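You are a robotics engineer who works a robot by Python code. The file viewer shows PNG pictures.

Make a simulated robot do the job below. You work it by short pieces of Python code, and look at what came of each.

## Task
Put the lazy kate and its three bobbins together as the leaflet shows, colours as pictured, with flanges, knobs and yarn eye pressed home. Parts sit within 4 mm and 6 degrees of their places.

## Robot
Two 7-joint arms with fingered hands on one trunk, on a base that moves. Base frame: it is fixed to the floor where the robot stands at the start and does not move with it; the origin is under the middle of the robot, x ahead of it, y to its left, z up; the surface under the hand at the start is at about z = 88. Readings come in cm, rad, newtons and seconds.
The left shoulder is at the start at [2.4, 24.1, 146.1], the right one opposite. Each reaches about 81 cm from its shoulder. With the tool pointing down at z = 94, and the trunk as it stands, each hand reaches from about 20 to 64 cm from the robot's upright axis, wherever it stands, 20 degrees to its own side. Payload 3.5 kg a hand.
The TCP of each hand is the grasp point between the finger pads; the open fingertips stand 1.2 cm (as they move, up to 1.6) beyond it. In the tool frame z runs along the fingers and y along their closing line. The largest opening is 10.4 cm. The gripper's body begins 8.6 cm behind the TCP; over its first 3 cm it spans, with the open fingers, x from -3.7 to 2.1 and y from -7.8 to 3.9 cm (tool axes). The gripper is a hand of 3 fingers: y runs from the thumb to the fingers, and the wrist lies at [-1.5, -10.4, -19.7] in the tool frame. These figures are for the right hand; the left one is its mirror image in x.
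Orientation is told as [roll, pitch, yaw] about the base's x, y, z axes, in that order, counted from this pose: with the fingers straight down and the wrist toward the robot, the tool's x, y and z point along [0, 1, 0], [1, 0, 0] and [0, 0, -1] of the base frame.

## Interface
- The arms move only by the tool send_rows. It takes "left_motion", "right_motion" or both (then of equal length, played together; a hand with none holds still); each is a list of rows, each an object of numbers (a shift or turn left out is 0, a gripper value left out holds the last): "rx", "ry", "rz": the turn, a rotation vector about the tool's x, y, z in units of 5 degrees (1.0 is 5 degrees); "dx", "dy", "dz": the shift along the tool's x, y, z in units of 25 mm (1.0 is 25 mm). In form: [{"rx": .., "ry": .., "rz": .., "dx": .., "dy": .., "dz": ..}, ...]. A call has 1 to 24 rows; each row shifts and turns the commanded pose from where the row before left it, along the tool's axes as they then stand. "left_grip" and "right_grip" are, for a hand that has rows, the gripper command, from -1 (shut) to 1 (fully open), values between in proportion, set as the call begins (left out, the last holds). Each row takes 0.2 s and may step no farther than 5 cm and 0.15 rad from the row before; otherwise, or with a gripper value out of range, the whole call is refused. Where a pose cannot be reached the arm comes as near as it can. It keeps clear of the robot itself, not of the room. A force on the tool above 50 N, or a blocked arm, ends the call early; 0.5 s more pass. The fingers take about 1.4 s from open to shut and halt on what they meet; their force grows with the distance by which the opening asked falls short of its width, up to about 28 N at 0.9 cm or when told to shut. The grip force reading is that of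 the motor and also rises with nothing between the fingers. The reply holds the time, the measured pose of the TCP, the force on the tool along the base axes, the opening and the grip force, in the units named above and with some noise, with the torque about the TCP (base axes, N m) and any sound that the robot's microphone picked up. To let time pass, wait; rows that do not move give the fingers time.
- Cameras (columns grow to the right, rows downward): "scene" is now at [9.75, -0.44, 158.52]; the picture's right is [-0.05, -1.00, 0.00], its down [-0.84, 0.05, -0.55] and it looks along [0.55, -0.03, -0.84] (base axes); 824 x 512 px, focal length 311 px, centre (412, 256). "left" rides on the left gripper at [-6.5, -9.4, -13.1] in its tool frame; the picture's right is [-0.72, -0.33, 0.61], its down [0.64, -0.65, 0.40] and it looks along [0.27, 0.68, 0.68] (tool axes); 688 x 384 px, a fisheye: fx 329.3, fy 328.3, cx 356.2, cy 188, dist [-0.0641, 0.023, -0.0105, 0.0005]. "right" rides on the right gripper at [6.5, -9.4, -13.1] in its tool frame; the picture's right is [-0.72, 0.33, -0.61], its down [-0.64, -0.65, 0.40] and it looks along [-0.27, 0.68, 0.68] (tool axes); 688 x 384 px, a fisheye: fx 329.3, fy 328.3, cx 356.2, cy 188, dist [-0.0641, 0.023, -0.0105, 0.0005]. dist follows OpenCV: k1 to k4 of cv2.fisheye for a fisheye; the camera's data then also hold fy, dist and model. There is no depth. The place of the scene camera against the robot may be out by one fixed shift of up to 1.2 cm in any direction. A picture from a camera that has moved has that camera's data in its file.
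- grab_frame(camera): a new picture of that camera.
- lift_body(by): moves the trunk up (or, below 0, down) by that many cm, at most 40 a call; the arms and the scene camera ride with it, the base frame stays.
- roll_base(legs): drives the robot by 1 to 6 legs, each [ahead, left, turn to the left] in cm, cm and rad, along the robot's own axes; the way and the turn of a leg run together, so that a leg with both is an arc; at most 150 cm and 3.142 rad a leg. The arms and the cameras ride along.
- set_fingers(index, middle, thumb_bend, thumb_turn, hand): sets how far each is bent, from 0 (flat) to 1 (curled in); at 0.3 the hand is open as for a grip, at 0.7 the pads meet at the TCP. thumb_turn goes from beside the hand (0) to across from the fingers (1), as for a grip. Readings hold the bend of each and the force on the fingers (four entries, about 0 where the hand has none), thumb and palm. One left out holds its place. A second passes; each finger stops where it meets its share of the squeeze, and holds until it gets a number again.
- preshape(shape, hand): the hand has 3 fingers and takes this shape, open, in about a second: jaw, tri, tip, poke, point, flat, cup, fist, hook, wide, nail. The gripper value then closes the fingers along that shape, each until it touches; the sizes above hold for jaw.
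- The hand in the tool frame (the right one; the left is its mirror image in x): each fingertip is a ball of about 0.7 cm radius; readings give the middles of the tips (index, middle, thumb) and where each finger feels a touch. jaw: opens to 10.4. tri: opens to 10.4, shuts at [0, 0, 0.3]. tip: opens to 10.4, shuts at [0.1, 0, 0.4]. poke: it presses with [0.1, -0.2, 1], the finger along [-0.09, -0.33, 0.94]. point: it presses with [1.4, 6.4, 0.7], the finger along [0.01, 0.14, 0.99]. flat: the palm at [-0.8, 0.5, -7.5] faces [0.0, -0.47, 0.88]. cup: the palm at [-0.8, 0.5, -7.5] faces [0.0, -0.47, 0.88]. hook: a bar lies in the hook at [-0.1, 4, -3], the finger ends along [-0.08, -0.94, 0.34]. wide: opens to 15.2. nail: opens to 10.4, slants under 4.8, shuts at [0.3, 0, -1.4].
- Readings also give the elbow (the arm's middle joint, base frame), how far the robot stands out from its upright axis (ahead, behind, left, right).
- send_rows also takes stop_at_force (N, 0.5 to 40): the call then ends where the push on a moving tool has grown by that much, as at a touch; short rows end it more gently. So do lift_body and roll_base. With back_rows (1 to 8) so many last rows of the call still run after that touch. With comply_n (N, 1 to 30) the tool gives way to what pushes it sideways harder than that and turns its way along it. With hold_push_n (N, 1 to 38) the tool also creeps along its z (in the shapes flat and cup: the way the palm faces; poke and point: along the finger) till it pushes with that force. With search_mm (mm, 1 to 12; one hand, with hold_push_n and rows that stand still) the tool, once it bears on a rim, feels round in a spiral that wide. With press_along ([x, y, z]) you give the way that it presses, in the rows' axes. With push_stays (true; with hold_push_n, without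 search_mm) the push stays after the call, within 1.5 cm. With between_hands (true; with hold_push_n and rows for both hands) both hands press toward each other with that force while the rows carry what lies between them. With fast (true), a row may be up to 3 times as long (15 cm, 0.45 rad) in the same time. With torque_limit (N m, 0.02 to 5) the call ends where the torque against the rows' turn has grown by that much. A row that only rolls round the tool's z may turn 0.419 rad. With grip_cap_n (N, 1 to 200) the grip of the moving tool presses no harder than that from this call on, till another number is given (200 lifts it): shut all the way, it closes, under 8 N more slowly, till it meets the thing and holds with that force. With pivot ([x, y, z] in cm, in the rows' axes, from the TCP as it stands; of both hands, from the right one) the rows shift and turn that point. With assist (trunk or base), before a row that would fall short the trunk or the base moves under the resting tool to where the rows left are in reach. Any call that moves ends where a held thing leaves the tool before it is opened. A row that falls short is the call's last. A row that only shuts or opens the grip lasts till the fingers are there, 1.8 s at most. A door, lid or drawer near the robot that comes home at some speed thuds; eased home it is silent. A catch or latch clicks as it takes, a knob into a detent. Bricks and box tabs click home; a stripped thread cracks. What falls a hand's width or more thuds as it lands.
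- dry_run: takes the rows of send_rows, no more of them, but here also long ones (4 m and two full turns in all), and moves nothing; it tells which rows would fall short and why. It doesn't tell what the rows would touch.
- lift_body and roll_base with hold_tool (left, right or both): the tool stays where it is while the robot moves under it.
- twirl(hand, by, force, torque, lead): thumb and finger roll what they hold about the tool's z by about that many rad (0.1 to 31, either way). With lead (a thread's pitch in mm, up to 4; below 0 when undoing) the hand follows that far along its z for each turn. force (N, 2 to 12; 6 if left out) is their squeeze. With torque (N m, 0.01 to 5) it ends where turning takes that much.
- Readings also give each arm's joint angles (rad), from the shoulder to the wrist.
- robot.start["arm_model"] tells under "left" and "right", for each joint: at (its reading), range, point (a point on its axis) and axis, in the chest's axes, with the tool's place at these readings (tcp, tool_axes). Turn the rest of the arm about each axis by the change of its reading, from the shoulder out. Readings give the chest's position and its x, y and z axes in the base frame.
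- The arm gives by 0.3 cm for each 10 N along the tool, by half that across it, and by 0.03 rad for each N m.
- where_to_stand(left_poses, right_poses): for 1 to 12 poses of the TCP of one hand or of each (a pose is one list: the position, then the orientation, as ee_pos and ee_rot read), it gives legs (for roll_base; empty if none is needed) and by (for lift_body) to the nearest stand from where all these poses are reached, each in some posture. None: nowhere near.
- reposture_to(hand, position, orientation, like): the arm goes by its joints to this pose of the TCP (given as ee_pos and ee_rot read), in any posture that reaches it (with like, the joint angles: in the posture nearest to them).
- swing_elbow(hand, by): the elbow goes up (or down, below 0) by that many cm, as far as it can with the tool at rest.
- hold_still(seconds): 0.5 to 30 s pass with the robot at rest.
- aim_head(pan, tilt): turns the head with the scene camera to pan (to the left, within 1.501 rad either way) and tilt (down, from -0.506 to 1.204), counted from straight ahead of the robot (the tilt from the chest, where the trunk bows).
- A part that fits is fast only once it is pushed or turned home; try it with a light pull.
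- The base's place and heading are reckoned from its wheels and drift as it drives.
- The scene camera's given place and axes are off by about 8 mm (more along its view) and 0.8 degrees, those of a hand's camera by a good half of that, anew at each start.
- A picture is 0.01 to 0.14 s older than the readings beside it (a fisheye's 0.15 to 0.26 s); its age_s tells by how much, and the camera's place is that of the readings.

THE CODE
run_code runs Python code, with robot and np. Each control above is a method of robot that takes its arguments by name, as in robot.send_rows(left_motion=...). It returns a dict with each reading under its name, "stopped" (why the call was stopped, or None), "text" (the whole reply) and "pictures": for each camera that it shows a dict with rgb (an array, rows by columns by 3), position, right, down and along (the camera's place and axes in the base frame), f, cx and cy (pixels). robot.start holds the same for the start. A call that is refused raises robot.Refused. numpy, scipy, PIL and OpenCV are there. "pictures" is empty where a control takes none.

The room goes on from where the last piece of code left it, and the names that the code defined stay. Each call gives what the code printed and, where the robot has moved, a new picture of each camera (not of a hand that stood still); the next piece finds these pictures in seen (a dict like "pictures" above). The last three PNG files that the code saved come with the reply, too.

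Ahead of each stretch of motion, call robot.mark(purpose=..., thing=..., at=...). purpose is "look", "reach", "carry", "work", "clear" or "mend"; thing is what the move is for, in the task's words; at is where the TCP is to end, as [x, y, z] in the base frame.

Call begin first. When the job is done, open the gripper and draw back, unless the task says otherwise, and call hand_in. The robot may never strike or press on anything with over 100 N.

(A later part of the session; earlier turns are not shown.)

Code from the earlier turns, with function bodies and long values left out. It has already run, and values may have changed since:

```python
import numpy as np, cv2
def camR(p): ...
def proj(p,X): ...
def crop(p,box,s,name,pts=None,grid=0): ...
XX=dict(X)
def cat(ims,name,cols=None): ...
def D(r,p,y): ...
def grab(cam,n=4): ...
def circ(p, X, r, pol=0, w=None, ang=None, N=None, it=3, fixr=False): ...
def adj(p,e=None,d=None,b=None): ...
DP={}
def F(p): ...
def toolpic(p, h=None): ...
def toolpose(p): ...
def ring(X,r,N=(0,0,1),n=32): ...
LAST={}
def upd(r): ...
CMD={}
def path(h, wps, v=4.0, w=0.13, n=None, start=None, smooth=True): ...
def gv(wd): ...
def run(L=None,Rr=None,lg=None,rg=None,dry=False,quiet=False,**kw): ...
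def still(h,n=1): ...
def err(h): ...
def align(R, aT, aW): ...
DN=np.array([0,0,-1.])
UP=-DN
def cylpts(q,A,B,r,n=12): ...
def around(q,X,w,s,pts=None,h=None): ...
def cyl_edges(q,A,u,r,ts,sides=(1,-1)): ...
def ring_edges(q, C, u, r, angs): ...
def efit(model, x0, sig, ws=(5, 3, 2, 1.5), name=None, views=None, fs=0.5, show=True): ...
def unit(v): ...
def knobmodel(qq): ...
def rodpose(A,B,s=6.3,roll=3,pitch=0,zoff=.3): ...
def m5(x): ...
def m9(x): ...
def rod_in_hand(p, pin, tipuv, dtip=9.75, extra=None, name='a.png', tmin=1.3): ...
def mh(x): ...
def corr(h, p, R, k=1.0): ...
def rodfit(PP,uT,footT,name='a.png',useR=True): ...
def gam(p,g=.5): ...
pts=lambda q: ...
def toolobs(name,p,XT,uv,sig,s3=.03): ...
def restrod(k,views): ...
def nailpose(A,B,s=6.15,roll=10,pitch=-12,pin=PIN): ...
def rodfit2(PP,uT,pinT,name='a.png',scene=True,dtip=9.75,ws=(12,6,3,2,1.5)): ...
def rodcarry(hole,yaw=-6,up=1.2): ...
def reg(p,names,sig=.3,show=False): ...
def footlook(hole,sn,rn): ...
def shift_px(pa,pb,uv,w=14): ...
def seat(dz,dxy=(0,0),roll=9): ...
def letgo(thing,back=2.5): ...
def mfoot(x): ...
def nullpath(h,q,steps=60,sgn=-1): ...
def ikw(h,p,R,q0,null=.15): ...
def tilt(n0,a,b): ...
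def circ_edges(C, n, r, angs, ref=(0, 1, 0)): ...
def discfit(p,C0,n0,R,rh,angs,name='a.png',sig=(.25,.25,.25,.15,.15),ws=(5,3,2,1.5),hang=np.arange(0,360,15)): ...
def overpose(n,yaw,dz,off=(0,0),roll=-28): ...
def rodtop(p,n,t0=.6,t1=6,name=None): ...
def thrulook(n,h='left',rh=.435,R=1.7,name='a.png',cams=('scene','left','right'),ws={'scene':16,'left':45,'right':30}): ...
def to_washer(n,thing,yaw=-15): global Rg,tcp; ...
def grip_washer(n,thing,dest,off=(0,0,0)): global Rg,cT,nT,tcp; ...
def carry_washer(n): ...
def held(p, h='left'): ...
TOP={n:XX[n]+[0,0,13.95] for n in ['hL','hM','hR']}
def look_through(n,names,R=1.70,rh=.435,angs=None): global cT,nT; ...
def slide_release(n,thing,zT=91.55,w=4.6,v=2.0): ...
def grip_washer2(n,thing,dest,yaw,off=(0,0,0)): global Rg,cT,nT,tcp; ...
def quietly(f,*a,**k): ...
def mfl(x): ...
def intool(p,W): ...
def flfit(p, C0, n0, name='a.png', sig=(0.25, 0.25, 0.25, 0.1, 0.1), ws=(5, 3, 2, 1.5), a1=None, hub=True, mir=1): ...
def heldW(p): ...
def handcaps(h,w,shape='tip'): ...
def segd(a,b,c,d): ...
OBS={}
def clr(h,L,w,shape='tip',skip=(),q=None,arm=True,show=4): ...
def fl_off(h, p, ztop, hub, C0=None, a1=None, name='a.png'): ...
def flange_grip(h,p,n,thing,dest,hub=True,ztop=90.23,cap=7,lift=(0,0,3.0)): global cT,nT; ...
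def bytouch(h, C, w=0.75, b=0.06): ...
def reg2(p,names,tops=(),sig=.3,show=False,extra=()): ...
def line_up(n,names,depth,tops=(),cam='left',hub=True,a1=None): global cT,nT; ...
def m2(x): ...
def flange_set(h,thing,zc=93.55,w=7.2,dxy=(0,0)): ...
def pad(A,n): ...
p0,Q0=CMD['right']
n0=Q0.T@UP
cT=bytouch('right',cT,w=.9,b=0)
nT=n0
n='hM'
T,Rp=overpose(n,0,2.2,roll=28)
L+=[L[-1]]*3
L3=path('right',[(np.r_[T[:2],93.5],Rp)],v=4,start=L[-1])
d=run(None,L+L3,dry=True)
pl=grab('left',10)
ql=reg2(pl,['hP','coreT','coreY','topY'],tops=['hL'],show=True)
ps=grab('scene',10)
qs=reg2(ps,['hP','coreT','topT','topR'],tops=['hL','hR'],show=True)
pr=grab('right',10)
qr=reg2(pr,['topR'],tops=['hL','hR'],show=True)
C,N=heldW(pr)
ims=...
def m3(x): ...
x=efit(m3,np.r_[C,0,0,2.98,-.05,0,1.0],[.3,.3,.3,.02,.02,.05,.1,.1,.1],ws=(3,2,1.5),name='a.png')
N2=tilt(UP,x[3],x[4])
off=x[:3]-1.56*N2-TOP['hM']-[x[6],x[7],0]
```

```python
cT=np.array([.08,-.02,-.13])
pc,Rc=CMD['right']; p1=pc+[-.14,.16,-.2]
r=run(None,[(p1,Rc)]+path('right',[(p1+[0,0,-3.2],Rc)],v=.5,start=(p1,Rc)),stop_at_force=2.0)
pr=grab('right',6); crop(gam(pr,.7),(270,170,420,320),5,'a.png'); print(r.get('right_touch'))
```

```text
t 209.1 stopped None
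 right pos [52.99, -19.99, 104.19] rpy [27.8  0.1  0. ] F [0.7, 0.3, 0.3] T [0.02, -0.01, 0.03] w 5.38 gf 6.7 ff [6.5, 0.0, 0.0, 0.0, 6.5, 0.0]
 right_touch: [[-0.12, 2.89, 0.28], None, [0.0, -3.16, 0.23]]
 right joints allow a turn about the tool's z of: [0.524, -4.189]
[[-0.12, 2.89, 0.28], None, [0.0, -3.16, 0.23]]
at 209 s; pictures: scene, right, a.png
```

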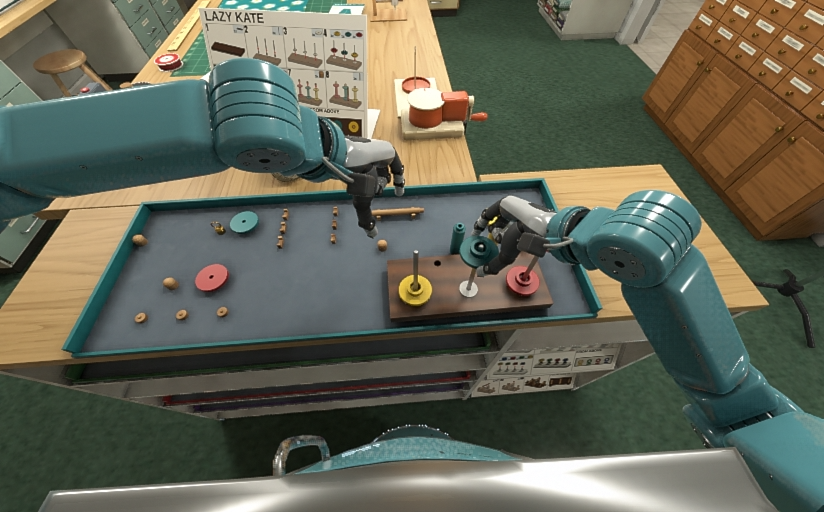

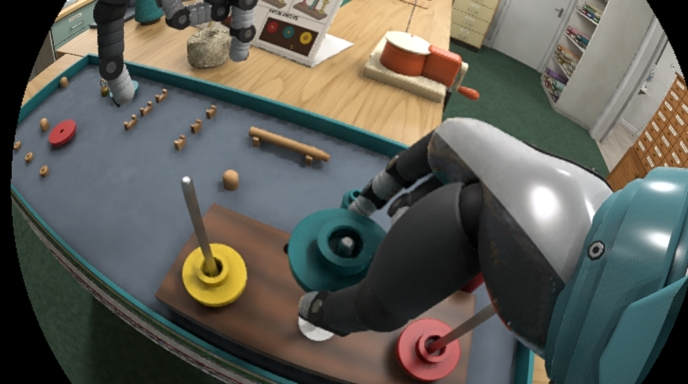

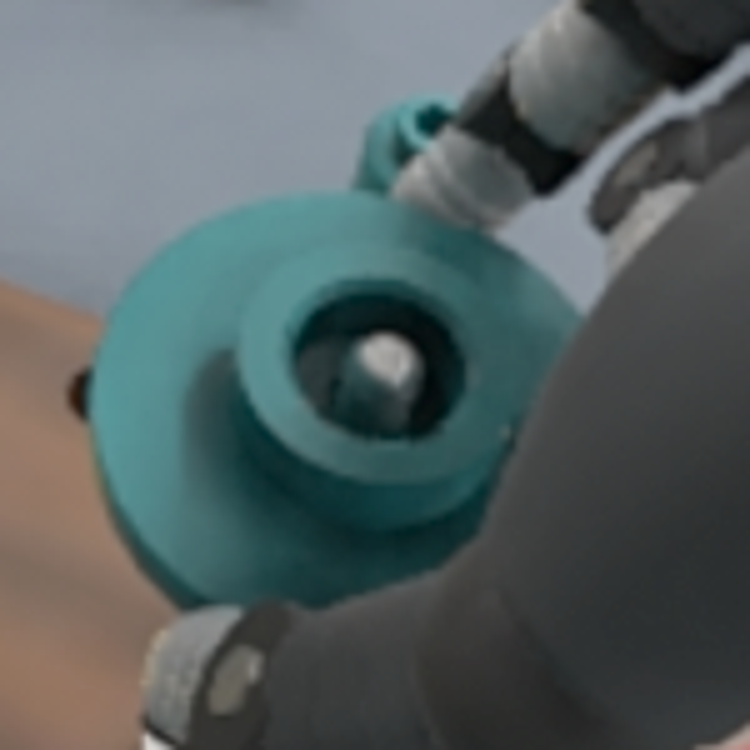

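```python
flange_set('right','teal bottom flange',zc=93.48,dxy=(0,-.05)); print(LAST['right_joint angles'],LAST['right_elbow'])
```

```text
None [0.2, 0.4, -0.1]
t 212.4 stopped stopped in row 5 (right hand): the force on the tool changed by as much as was asked; the commanded pose now lies on the row's line, as far along as the tool got
 right pos [52.92, -20.07, 93.39] rpy [27.8  0.1  0. ] F [-0.7, -0.1, -0.1] T [-0.02, -0.02, 0.03] w 5.38 gf 7.0 ff [6.1, 0.1, 0.0, 0.0, 5.9, 0.1]
 right_touch: [[-0.15, 2.81, 0.31], None, [-0.18, -3.11, 0.13]]
 right joints allow a turn about the tool's z of: [1.047, -4.014]
 stopped in row 5 (right hand): the force on the tool changed by as much as was asked; the commanded pose now lies on the row's line, as far along as the tool got
[ 52.882 -20.073  93.432]
None 7.12
[0.054, 0.527, -0.424, 2.227, 0.377, -1.157, 0.888] [21.29, -47.12, 102.83]
at 214 s; pictures: scene, right
```

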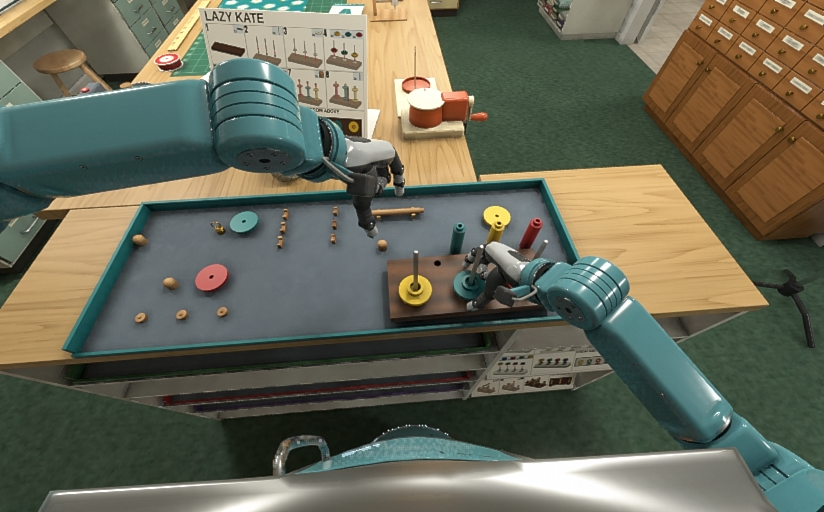

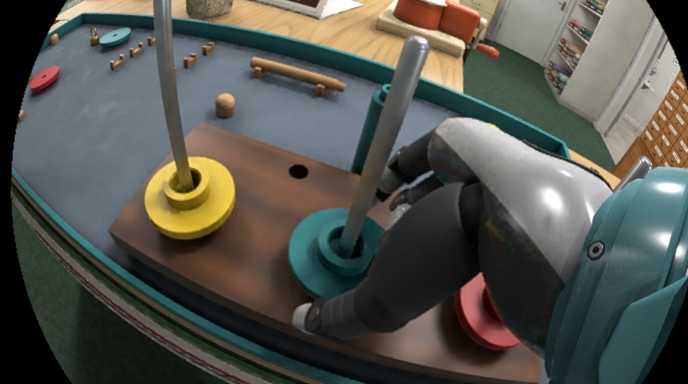

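```python
def hh(LL,LR,wl,wr,sl='tip',sr='tip'):
    cl=handcaps('left',wl,sl); cr=handcaps('right',wr,sr); best=(99,)
    for i,((p,R),(q,S)) in enumerate(zip(LL,LR)):
        for n,a,b,r in cl:
            for m,c,d,s in cr:
                v=segd(p+R@a,p+R@b,q+S@c,q+S@d)-r-s
                if v<best[0]: best=(round(float(v),1),n,m,i)
    print('hands',best)
ps=grab('scene',8); qs=reg2(ps,['coreT','coreY','coreR','topY','topT','topR'],show=True)
p0,Q0=CMD['right']; pl0,Ql0=CMD['left']
LR=path('right',[(p0+[0,-.1,6],Q0),(np.r_[p0[0],p0[1]-.6,105.5],Q0),(np.r_[p0[0]+.5,p0[1]-4.5,109],Q0),([57,-34,110],D(22,0,20)),([61,-43,108],D(15,0,40))],v=4.4)
clr('right',LR,7.2)
for yaw in(-15,-30,-45):
    Rg=D(0,0,yaw); g=np.r_[XX['coreY'][:2],96.25]; pre=g+[0,0,4.6]
    LL=[(pl0,Ql0)]*6+path('left',[([62,-18,107.5],D(-4,0,(yaw-25)/2)),(pre+[0,1,2.5],Rg),(pre,Rg)],v=3.6)
    n=max(len(LL),len(LR))+2; print(yaw,n)
    clr('left',LL+[(g,Rg)],4.2,'jaw',skip=('coreY',)); hh(pad(LL,n),pad(LR,n),5,7.2,'jaw')
    d,s=quietly(run,pad(LL,n)+path('left',[(g,Rg)],start=LL[-1]),pad(LR,n+2),dry=True); print(s[:120])
```

```text
scene coreT [-0.01 -0.01] 0.38 0.013 48
scene coreY [-0.02 -0.01] 0.38 0.012 48
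scene coreR [-0.   -0.02] 0.37 0.017 48
scene topY [ 0.   -0.03] 0.38 0.024 48
scene topT [-0.06 -0.04] 0.4 0.006 48
scene topR [-0.01 -0.01] 0.39 0.019 48
reg scene 6 [-0.   -0.    0.01] [ 0.01 -0.01  0.01] px [0.02 0.05 0.02 0.05 0.1  0.06]
right 11 [((0.6, 'palm', 0), 'rodhR'), ((1.6, 'mid2', 0), 'rodhM'), ((3.6, 'idx', 0), 'coreT'), ((5.1, 'idx', 0), 'coreY')]
-15 16
left 15 [((2.6, 'cam', 14), 'rodhR'), ((4.2, 'wrist', 14), 'rodhM'), ((4.6, 'thb2', 7), 'rodhL'), ((4.9, 'idx', 14), 'coreR')]
hands (10.4, 'palm', 'idx', 15)
dry 18 every row is in reach
left fingertips at the last pose, as now bent (base frame): [[67.5, -27.2, 96.1], [63.2, -2
-30 16
left 15 [((3.7, 'cam', 14), 'rodhR'), ((4.0, 'idx', 14), 'coreR'), ((4.0, 'thb1', 14), 'coreT'), ((4.2, 'wrist', 14), 'rodhM')]
hands (9.9, 'idx', 'idx', 13)
dry 18 every row is in reach
left fingertips at the last pose, as now bent (base frame): [[67.1, -28.2, 96.1], [63.4, -2
-45 16
left 15 [((3.0, 'thb1', 14), 'coreT'), ((3.2, 'idx', 14), 'coreR'), ((3.7, 'cam', 14), 'rodhM'), ((4.7, 'thb2', 7), 'rodhL')]
hands (9.3, 'idx', 'idx2', 15)
dry 18 every row is in reach
left fingertips at the last pose, as now bent (base frame): [[66.4, -29.1, 96.1], [63.7, -2
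at 214 s; pictures: scene
```

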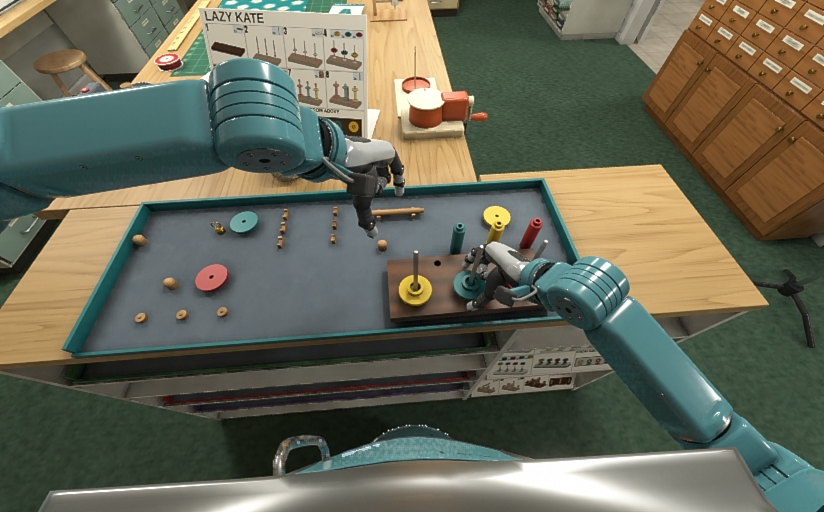

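```python
CG=np.array([.2,.12,.35])
yaw=-30; Rg=D(0,0,yaw); g=np.r_[XX['coreY'][:2],95.9]-Rg@CG; pre=g+[0,0,4.3]
LL=[(pl0,Ql0)]*5+path('left',[([62,-18,107.5],D(-4,0,(yaw-25)/2)),(pre+[0,1,2.5],Rg),(pre,Rg)],v=3.6)
n=max(len(LL),len(LR))+3; hh(pad(LL,n),pad(LR,n),5,7.2,'jaw')
robot.mark(purpose='reach',thing='yellow core',at=list(g))
r=robot.preshape(shape='jaw',hand='left'); upd(r)
r=run(pad(LL,n),pad(LR,n),lg=gv(4.0)); print(err('left'),r['left_joint angles'],r['left_fingertips'],r['left_elbow'],r['right_joint angles'])
P21=grab('left',8); q=F(P21)
around(gam(q,.8),XX['coreY']-[0,0,2],80,5,np.vstack([proj(q,ring(XX['coreY'],.42)),cylpts(q,XX['coreY']-[0,0,.8],XX['coreY']-[0,0,8.6],1.05)])).save('a.png')
```

```text
hands (9.9, 'idx', 'idx2', 15)
t 218.4 stopped None
 left pos [63.08, -26.12, 100.54] rpy [  0.2  -0.2 -30.1] F [-0.1, 0.7, -0.1] T [-0.02, -0.01, -0.03] w 4.02 gf 0.1 ff [0.0, 0.1, 0.0, 0.0, 0.0, 0.1]
 right pos [61.04, -43.07, 108.04] rpy [15.1 -0.2 39.9] F [-0.3, 1.2, -0.3] T [0.01, 0.01, -0.01] w 7.13 gf 0.0 ff [0.0, 0.0, 0.0, 0.0, 0.0, 0.0]
 left_mean force: [-0.22, -0.03, 0.25]
 right_mean force: [-0.21, -0.31, 0.03]
 left joints allow a turn about the tool's z of: [1.047, -0.524]
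 right joints allow a turn about the tool's z of: [3.491, -1.222]
(array([-0.299,  0.26 ,  0.194]), array([ 0.33, -0.35, -0.21])) [1.438, -0.213, -1.621, 1.143, 0.869, -1.065, 0.963] [[-0.59, 2.68, 0.39], [1.13, 2.75, 0.38], [-0.05, -2.78, 0.32]] [45.38, 6.66, 123.33] [0.621, 0.873, -0.068, 1.618, 1.442, -1.614, -0.319]
at 218 s; pictures: scene, right, left, a.png
```

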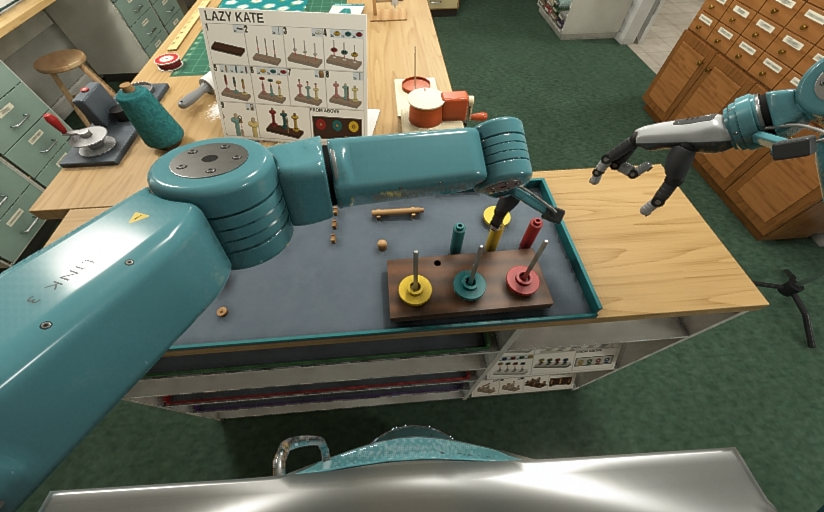

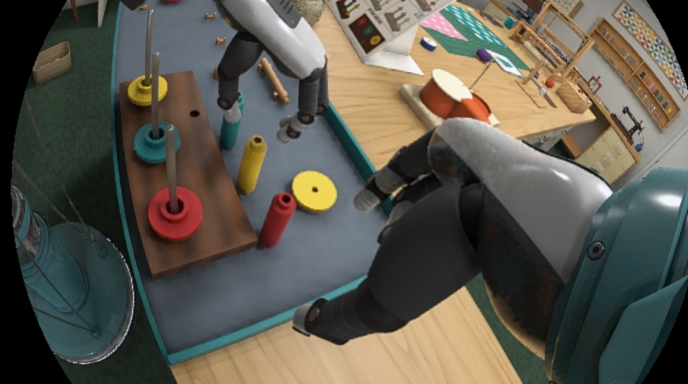

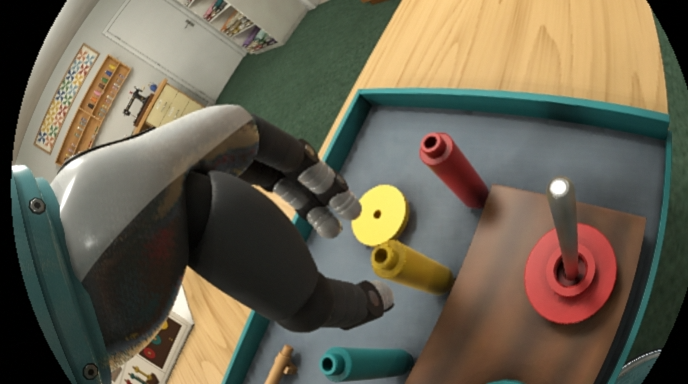

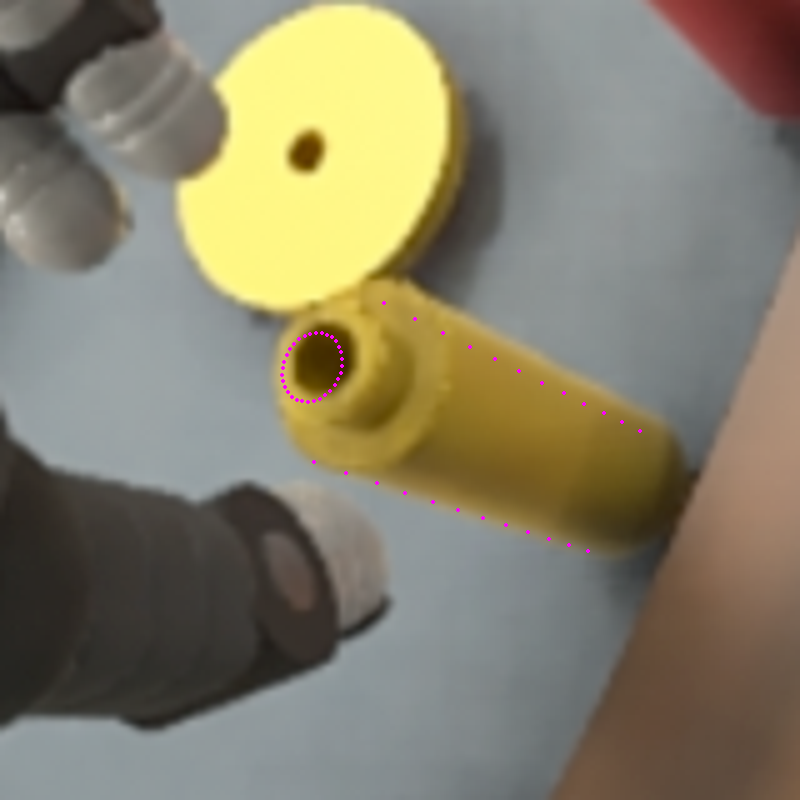

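```python
ql=reg2(P21,['coreT','coreY','coreR','topY'],tops=['hR'],show=True)
pr=grab('right',10); qr=reg2(pr,['hP','coreY','coreR','topY'],tops=['hR','hM'])
def mc(x):
    Z=lambda z:np.r_[x[0],x[1],z]; R,zs,zb,rs=x[2:6]
    o=[]
    for q in (ql,qr):
        o+=[(q,*cyl_edges(q,Z(zs),DN,R,np.linspace(.5,7,12))),(q,*ring_edges(q,Z(zb),UP,R,np.linspace(-50,50,8))),(q,*ring_edges(q,Z(zs),UP,R,np.linspace(-60,60,8))),(q,*ring_edges(q,Z(98.15),UP,.42,np.arange(0,360,30))),(q,*ring_edges(q,Z(zs),UP,rs,np.linspace(-60,60,8)))]
    return o
x=efit(mc,np.r_[XX['coreY'][:2],1.1,97.35,89.4,.7],[.1,.1,.1,.3,.5,.1],ws=(4,2.5,1.5),name='a.png')
around(gam(qr,.7),np.r_[XX['coreR'][:2],90],25,14).save('b.png')
```

```text
left coreT [-0.11 -0.07] 0.44 0.006 48
left coreY [-0.11 -0.16] 0.44 0.01 48
left coreR [-0.11 -0.23] 0.44 0.012 48
left topY [-0.12 -0.23] 0.41 0.017 48
top hR [ 0.13  0.08 -0.  ]
reg left 5 [-0.08 -0.09  0.21] [-0.53 -0.15 -0.03] px [ 0.21  0.93  0.98  0.22 12.94]
reg right 6 [-0.01  0.05  0.01] [-0.12 -0.03 -0.04] px [0.59 0.12 0.08 0.12 0.07 2.37]
fit [ 63.408 -26.238   1.179  97.399  89.552   0.745] sd [0.012 0.007 0.007 0.035 0.054 0.023] med px 0.20 n 122
at 218 s; pictures: a.png, b.png
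```

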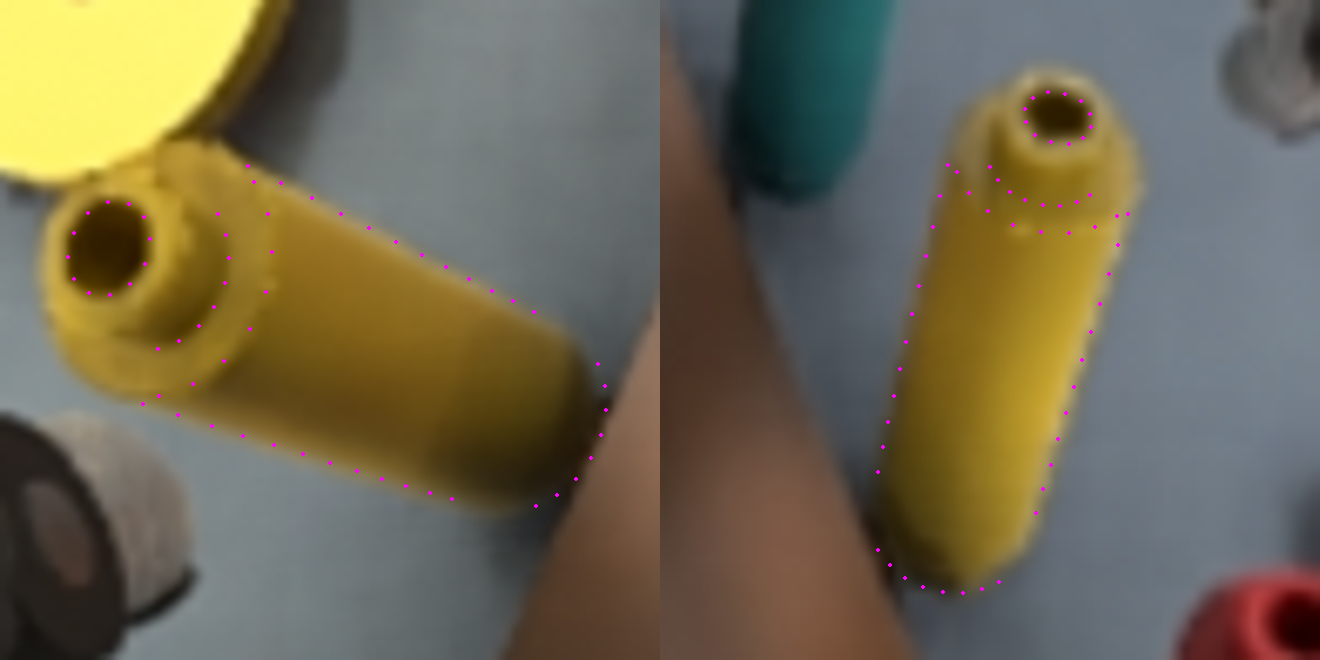

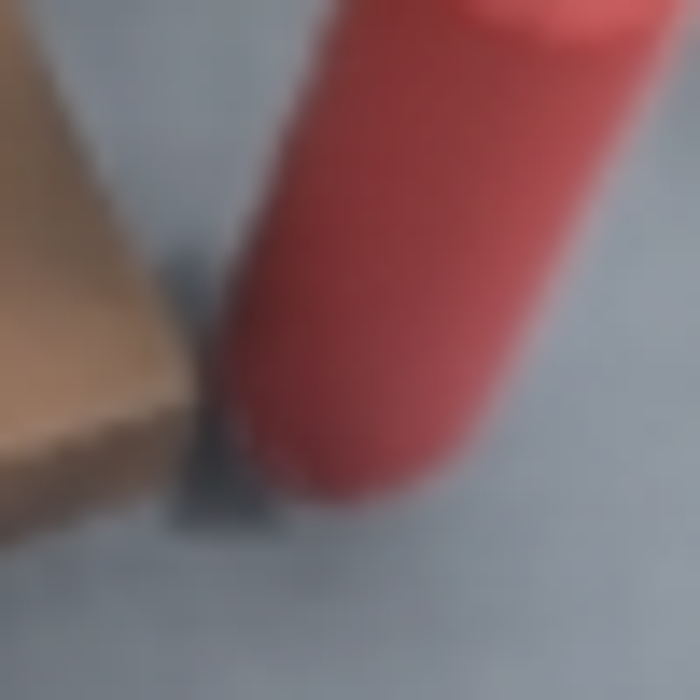

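```python
RC=1.18; CG=np.array([.2,.1,.35])
def core_fit(p,T0,u0,name='a.png',sig=(.3,.3,.3,.03,.03),ts=np.linspace(4.5,8,10),ws=(5,3,2,1.5),top=True,bot=True):
    # tool-frame fit; T is the middle of the core's top, u points down along it
    qt=toolpic(p)
    def m(x):
        u=-tilt(-u0,x[3],x[4]); T=x[:3]; o=[(qt,*cyl_edges(qt,T,u,RC,ts))]
        if top: o+=[(qt,*ring_edges(qt,T,-u,.43,np.arange(0,360,24))),(qt,*ring_edges(qt,T+.75*u,-u,RC,np.linspace(-40,40,7)))]
        if bot: o+=[(qt,*ring_edges(qt,T+8.62*u,-u,RC,np.linspace(-60,60,9)))]
        return o
    x=efit(m,np.r_[T0,0,0],sig,ws=ws,name=name); return x[:3],-tilt(-u0,x[3],x[4])
def core_off(h,p,n,zg=95.9):
    q=adj(p,None,np.zeros(6)) if id(p) in DP else F(p)
    o=circ(q,XX[n],.43,1,w=.3); pt,Rt=toolpose(p); d=np.r_[o[0][:2],zg]-(pt+Rt@(CG*[1 if h=='left' else -1,1,1])); print('core offset',d,o[1:]); return d
d=core_off('left',P21,'coreY'); pc,Rc=CMD['left']; e=err('left')[0]; print(e)
tg=pc+d
L=path('left',[(tg+[0,0,2.6],Rc),(tg,Rc)],v=1.5); L+=[L[-1]]*2
r=run(L); print(r.get('left_touch'),err('left'))
P22=grab('left',8); d=core_off('left',P22,'coreY')
qt=toolpic(P22); around(gam(qt,.8),CG,80,5,np.vstack([proj(qt,ring(CG-[0,0,2.25],.43)),cylpts(qt,CG-[0,0,1.5],CG+[0,0,6.4],RC)])).save('a.png')
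```

```text
core offset [ 0.207 -0.428 -4.496] (np.float64(0.4445474843990185), 0.010367760602739973, 48)
[-0.299  0.26   0.194]
t 219.9 stopped None
 left pos [63.31, -26.54, 96.32] rpy [  0.2  -0.3 -30.1] F [-0.4, -0.3, -0.1] T [0.0, 0.02, 0.0] w 4.02 gf 0.0 ff [0.0, 0.0, 0.0, 0.1, 0.0, 0.0]
 left_mean force: [-0.11, -0.37, -0.05]
 right_mean force: [0.22, -0.02, -0.47]
 left joints allow a turn about the tool's z of: [0.873, -0.349]
None (array([-0.061,  0.252,  0.177]), array([ 0.2 , -0.29, -0.09]))
core offset [-0.138  0.185  0.018] (np.float64(0.44330652929197184), 0.007303999108459525, 48)
at 220 s; pictures: scene, left, a.png
```

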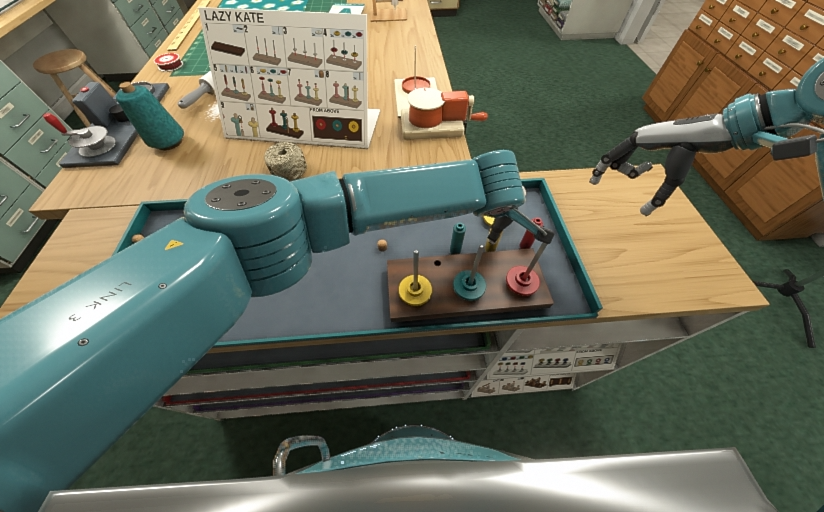

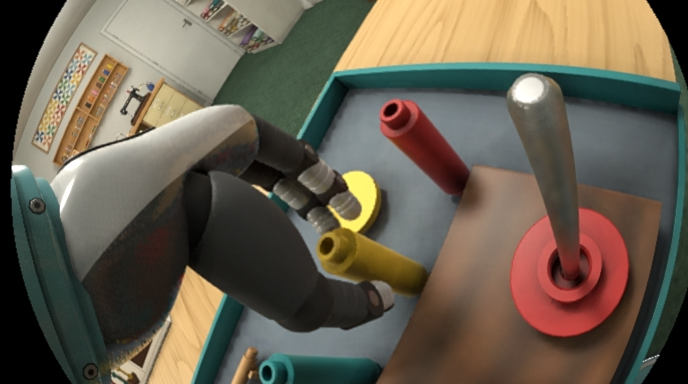

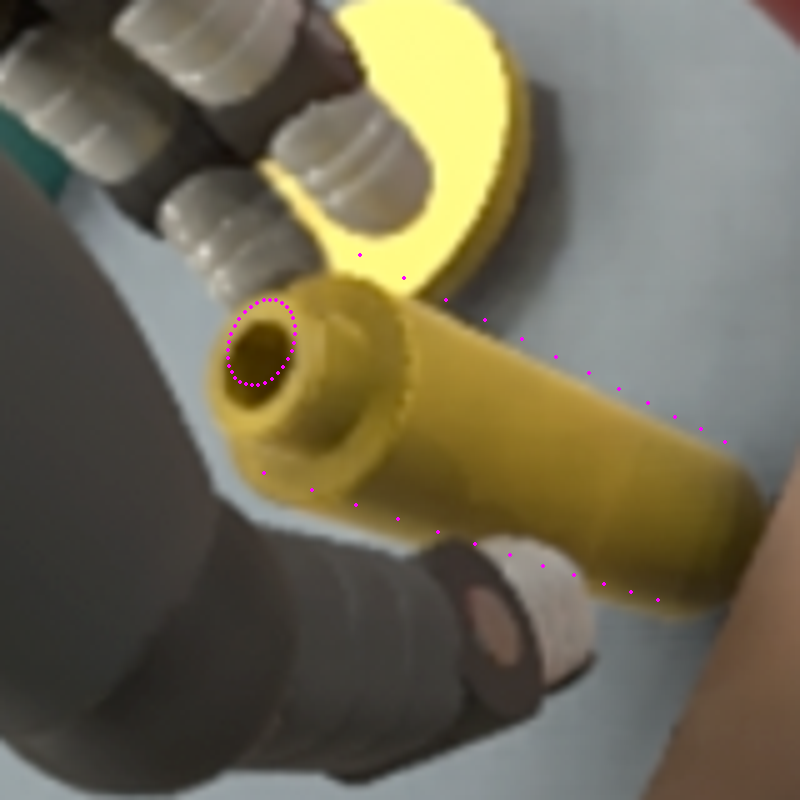

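```python
pc,Rc=CMD['left']; tg=pc+[-.12,.16,0]
run([(tg,Rc)],quiet=True)
r=run(still('left',2),lg=-1,grip_cap_n=7.5); print(r['left_fingertips'],r.get('left_touch'))
T=r.get('left_touch')
if T and T[0] and T[1] and T[2]:
    robot.mark(purpose='carry',thing='yellow core',at=[52.08,-10.15,101.1])
    L=path('left',[(tg+[0,0,3.5],Rc)],v=1.2); r=run(L+[L[-1]],grip_cap_n=12); print(r['left_fingertips'],r.get('left_touch'))
    kT,uT=core_fit(grab('left',8),CG-[0,0,2.25],Rc.T@DN); print(kT,uT,Rc@uT)
else:
    crop(grab('left',6),(270,150,440,320),5,'a.png')
```

```text
t 222.2 stopped None
 left pos [63.26, -26.37, 96.06] rpy [  0.2  -0.3 -30.1] F [0.6, -0.4, -0.1] T [0.04, 0.0, -0.01] w 1.76 gf 4.9 ff [2.3, 2.1, 0.0, 0.1, 4.5, 0.1]
 left_mean force: [0.1, -0.18, -0.08]
 left_touch: [[-0.26, 1.19, 0.44], [0.78, 0.87, 0.33], [-0.04, -1.09, 0.24]]
 right_mean force: [0.11, 0.12, -0.02]
 left joints allow a turn about the tool's z of: [0.873, -0.349]
[[-0.59, 1.63, 0.42], [1.13, 1.43, 0.4], [-0.01, -1.69, 0.27]] [[-0.26, 1.19, 0.44], [0.78, 0.87, 0.33], [-0.04, -1.09, 0.24]]
t 223.4 stopped None
 left pos [63.19, -26.5, 99.79] rpy [  0.2  -0.3 -30.1] F [0.1, 0.3, -0.4] T [0.01, 0.0, 0.02] w 1.71 gf 8.0 ff [4.3, 3.9, 0.1, 0.0, 7.8, 0.0]
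 left_touch: [[-0.36, 1.12, 0.29], [0.78, 0.88, 0.48], [-0.02, -1.11, 0.31]]
 left joints allow a turn about the tool's z of: [1.047, -0.524]
[[-0.69, 1.52, 0.23], [1.03, 1.19, 0.42], [-0.01, -1.69, 0.27]] [[-0.36, 1.12, 0.29], [0.78, 0.88, 0.48], [-0.02, -1.11, 0.31]]
fit [ 0.021 -0.012 -2.117 -0.017  0.002] sd [0.044 0.063 0.076 0.005 0.007] med px 0.25 n 54
[ 0.021 -0.012 -2.117] [-0.017 -0.002  1.   ] [-0.01  -0.014 -1.   ]
at 223 s; pictures: scene, left, a.png
```

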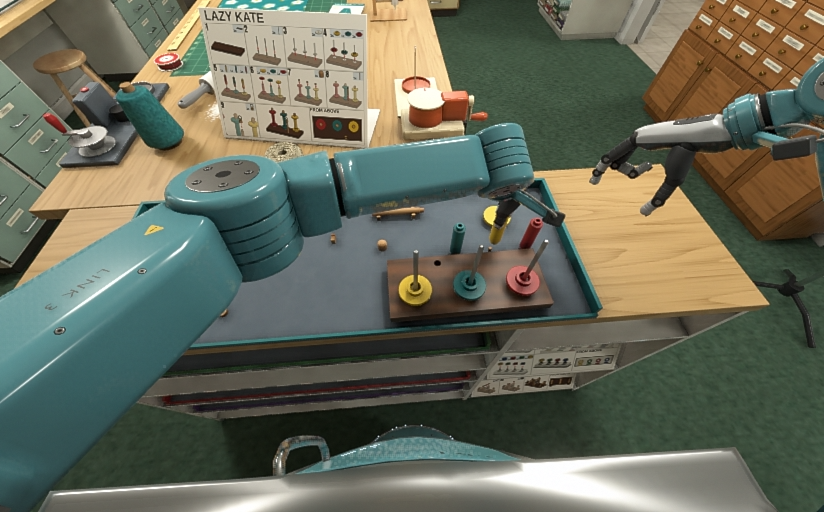

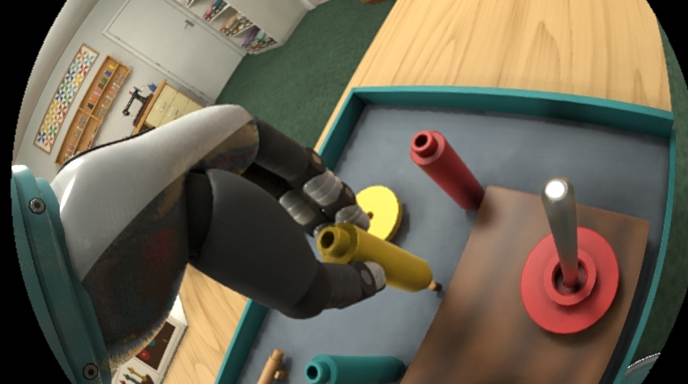

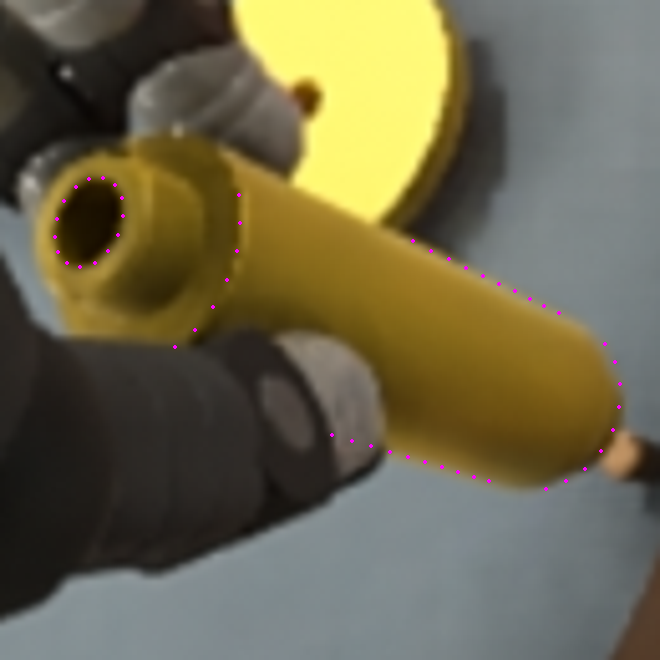

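```python
LC=9.48
def corepose(n,yaw,dz,off=(0,0)):
    Rp=align(D(0,0,yaw),uT,DN); return TOP[n]+[off[0],off[1],dz]-Rp@(kT+LC*uT),Rp
OBS.pop('coreY')
T,Rp=corepose('hL',-30,.65); p0,Q0=CMD['left']
L=path('left',[(p0+[0,0,6],Q0),([61,-22.5,112],Q0),(T+[2,-2.8,1.0],Rp),(T,Rp)],v=3.8); L+=[L[-1]]*3
print(np.round([p for p,_ in L],1)[:-3]); clr('left',L,2,'jaw')
d=run(L+path('left',[(T-[0,0,13],Rp)],start=L[-1]),dry=True)
if 'every row' in d['text']:
    r=run(L); print(err('left'),r['left_joint angles'],r['left_elbow'])
```

```text
[[ 63.3 -26.6 101.7]
 [ 63.3 -26.6 105.3]
 [ 62.7 -25.5 108.8]
 [ 61.3 -23.  111.6]
 [ 59.7 -20.5 113. ]
 [ 57.5 -17.5 113.9]
 [ 55.2 -14.4 114.5]
 [ 53.  -11.4 114.2]
 [ 52.1 -10.1 113.6]]
left 12 [((5.1, 'thb0', 0), 'rodhM'), ((5.3, 'idx2', 0), 'coreR'), ((6.0, 'thb2', 0), 'coreT'), ((6.1, 'thb0', 0), 'rodhR')]
dry 17 every row is in reach
left fingertips at the last pose, as now bent (base frame): [[53.0, -11.4, 100.4], [53.7, -9.8, 100.4], [50.6, -9.2, 100.4]]
t 225.9 stopped None
 left pos [51.96, -10.26, 113.8] rpy [  0.9  -0.3 -30.1] F [0.2, -0.2, -0.1] T [0.02, -0.01, -0.02] w 1.46 gf 8.7 ff [5.2, 3.7, 0.1, 0.0, 7.9, 0.0]
 left_mean force: [-0.29, 0.05, -0.65]
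 left_touch: [[-0.2, 1.1, 0.48], [0.82, 0.89, 0.36], [-0.07, -1.07, 0.31]]
 right_mean force: [0.06, 0.09, -0.09]
 left joints allow a turn about the tool's z of: [3.665, -2.269]
(array([ 0.035, -0.015,  0.23 ]), array([-0.03, -0.16, -0.22])) [1.667, 0.361, -1.445, 2.142, 1.051, -1.456, 1.222] [45.69, 23.88, 130.47]
at 226 s; pictures: scene, left
```

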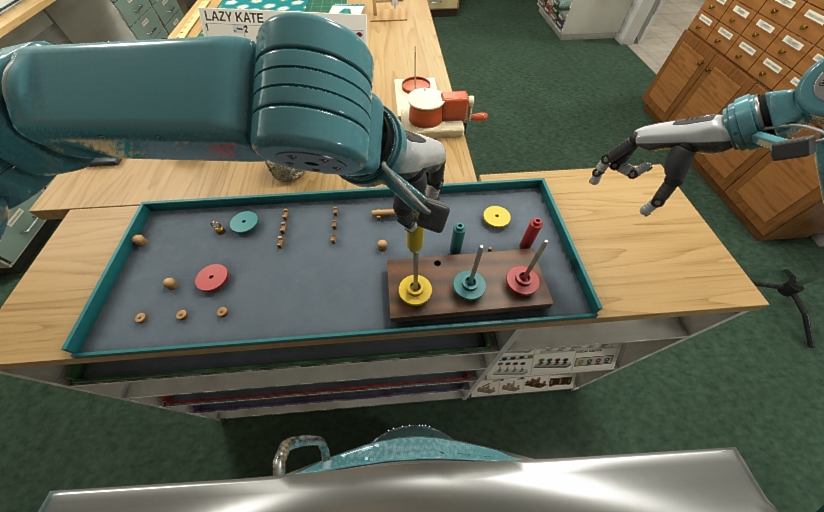

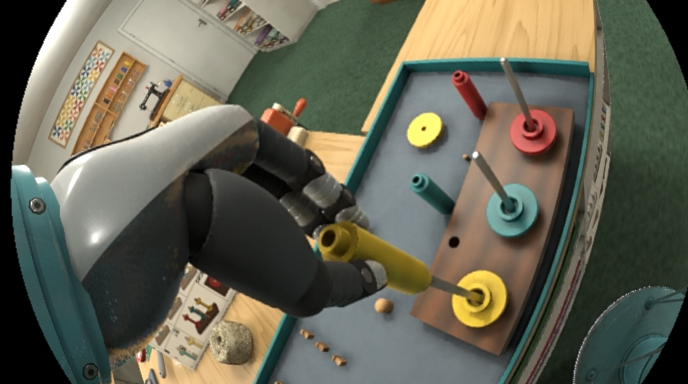

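```python
def core_line(n,h,ln,rn,sn,cams=('left','right','scene'),name='a.png',rodts={'left':(1.5,7),'right':(.4,4),'scene':(1.5,8)},corets={'left':(5,8.3),'right':(4,8.3),'scene':(5.6,8.3)}):
    P={c:grab(c,10) for c in cams}; Q={c:reg2(P[c],{'left':ln,'right':rn,'scene':sn}[c]) for c in cams}
    q=Q[h]; qt=toolpic(P[h]); Rw=camR(q)@camR(qt).T; K=q['position']+Rw@(kT-qt['position']); U=Rw@uT; B0=K+LC*U
    def m(x):
        B=x[:3]; u=-tilt(-U,x[3],x[4]); K=B-LC*u; T=TOP[n]+[x[5],x[6],0]; v=unit(XX[n]-T); o=[]
        for c in cams:
            q=Q[c]; o+=[(q,*cyl_edges(q,K,u,RC,np.linspace(*corets[c],10))),(q,*cyl_edges(q,T,v,.35,np.linspace(*rodts[c],10))),(q,*ring_edges(q,K+8.62*u,-u,RC,np.r_[np.linspace(-70,-35,4),np.linspace(35,70,4)]))]
        o+=[(Q[h],*ring_edges(Q[h],K,-u,.43,np.arange(0,360,24)))]
        return o
    x=efit(m,np.r_[B0,0,0,0,0],[.25,.25,.25,.02,.02,.2,.2],ws=(4,2.5,1.5,1.2),name=name)
    off=x[:3]-TOP[n]-[x[5],x[6],0]; print('one view',B0-TOP[n],'off',off,'axis',-tilt(-U,x[3],x[4])); return off,P,Q,x
off,P,Q,x=core_line('hL','left',['hP','coreT','coreR','topY'],['hP','coreT','coreR','topY'],['hP','coreT','coreR','topY','topT','topR'])
```

```text
reg left 4 [0.03 0.05 0.01] [-0.06  0.02  0.02] px [0.14 0.19 0.07 0.09]
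reg right 4 [0.   0.07 0.01] [-0.11 -0.   -0.11] px [0.35 0.03 0.09 0.04]
reg scene 6 [-0.01 -0.    0.01] [ 0.01 -0.02  0.02] px [0.04 0.03 0.04 0.04 0.11 0.06]
fit [ 52.388  -9.882 106.192  -0.009  -0.029  -0.063   0.038] sd [0.059 0.015 0.106 0.009 0.002 0.028 0.02 ] med px 0.25 n 126
one view [0.019 0.038 0.827] off [0.371 0.229 0.633] axis [ 0.011  0.029 -1.   ]
at 226 s; pictures: a.png
```

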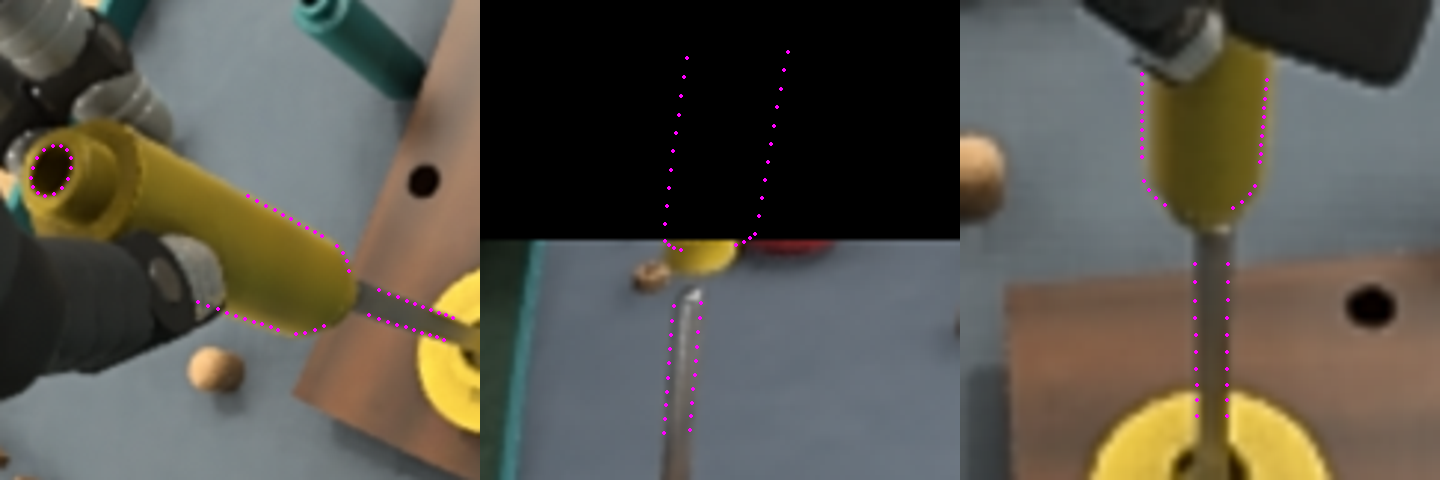

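```python
ql,qr,qs=Q['left'],Q['right'],Q['scene']; n='hL'
def m(x):
    B=x[:3]; u=-tilt(UP,x[3],x[4]); K=B-LC*u; T=TOP[n]+[x[5],x[6],0]; v=unit(XX[n]-T); R=x[7]; rs=x[8]; ls=x[9]
    return [(ql,*cyl_edges(ql,K,u,R,np.linspace(5.2,8.3,10))),(ql,*cyl_edges(ql,T,v,.35,np.linspace(2,7,10))),(ql,*ring_edges(ql,B-ls*u,-u,R,np.r_[np.linspace(-70,-30,5),np.linspace(30,70,5)])),(ql,*ring_edges(ql,K,-u,.43,np.arange(0,360,24))),
            (qs,*cyl_edges(qs,K,u,R,np.linspace(5.6,8.3,10))),(qs,*cyl_edges(qs,T,v,.35,np.linspace(1.5,8,10))),(qs,*ring_edges(qs,B-ls*u,-u,R,np.r_[np.linspace(-70,-35,4),np.linspace(35,70,4)])),
            (qr,*ring_edges(qr,B,-u,rs,np.linspace(-80,80,14))),(qr,*cyl_edges(qr,T,v,.35,np.linspace(.4,4,10)))]
x=efit(m,np.r_[TOP[n]+[.1,.15,.75],0,0,-.06,.04,1.18,.75,.86],[.25,.25,.25,.03,.03,.2,.2,.03,.05,.1],ws=(3,2,1.5,1.2),name='a.png')
print(x[:3]-TOP[n]-[x[5],x[6],0],-tilt(UP,x[3],x[4]))
B=x[:3]; T=TOP[n]+[x[5],x[6],0]
cat([around(gam(q,.7),T,w,300/w,np.vstack([proj(q,ring(B,x[8],n=16)),proj(q,ring(T,.3,n=10))])) for q,w in((qr,15),(qs,15))],'b.png')
```

```text
fit [ 52.191  -9.889 106.308  -0.003  -0.031  -0.062   0.037   1.125   0.838   0.887] sd [0.032 0.012 0.04  0.006 0.002 0.028 0.021 0.01  0.048 0.068] med px 0.24 n 155
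[0.174 0.222 0.749] [ 0.003  0.031 -1.   ]
at 226 s; pictures: a.png, b.png
```

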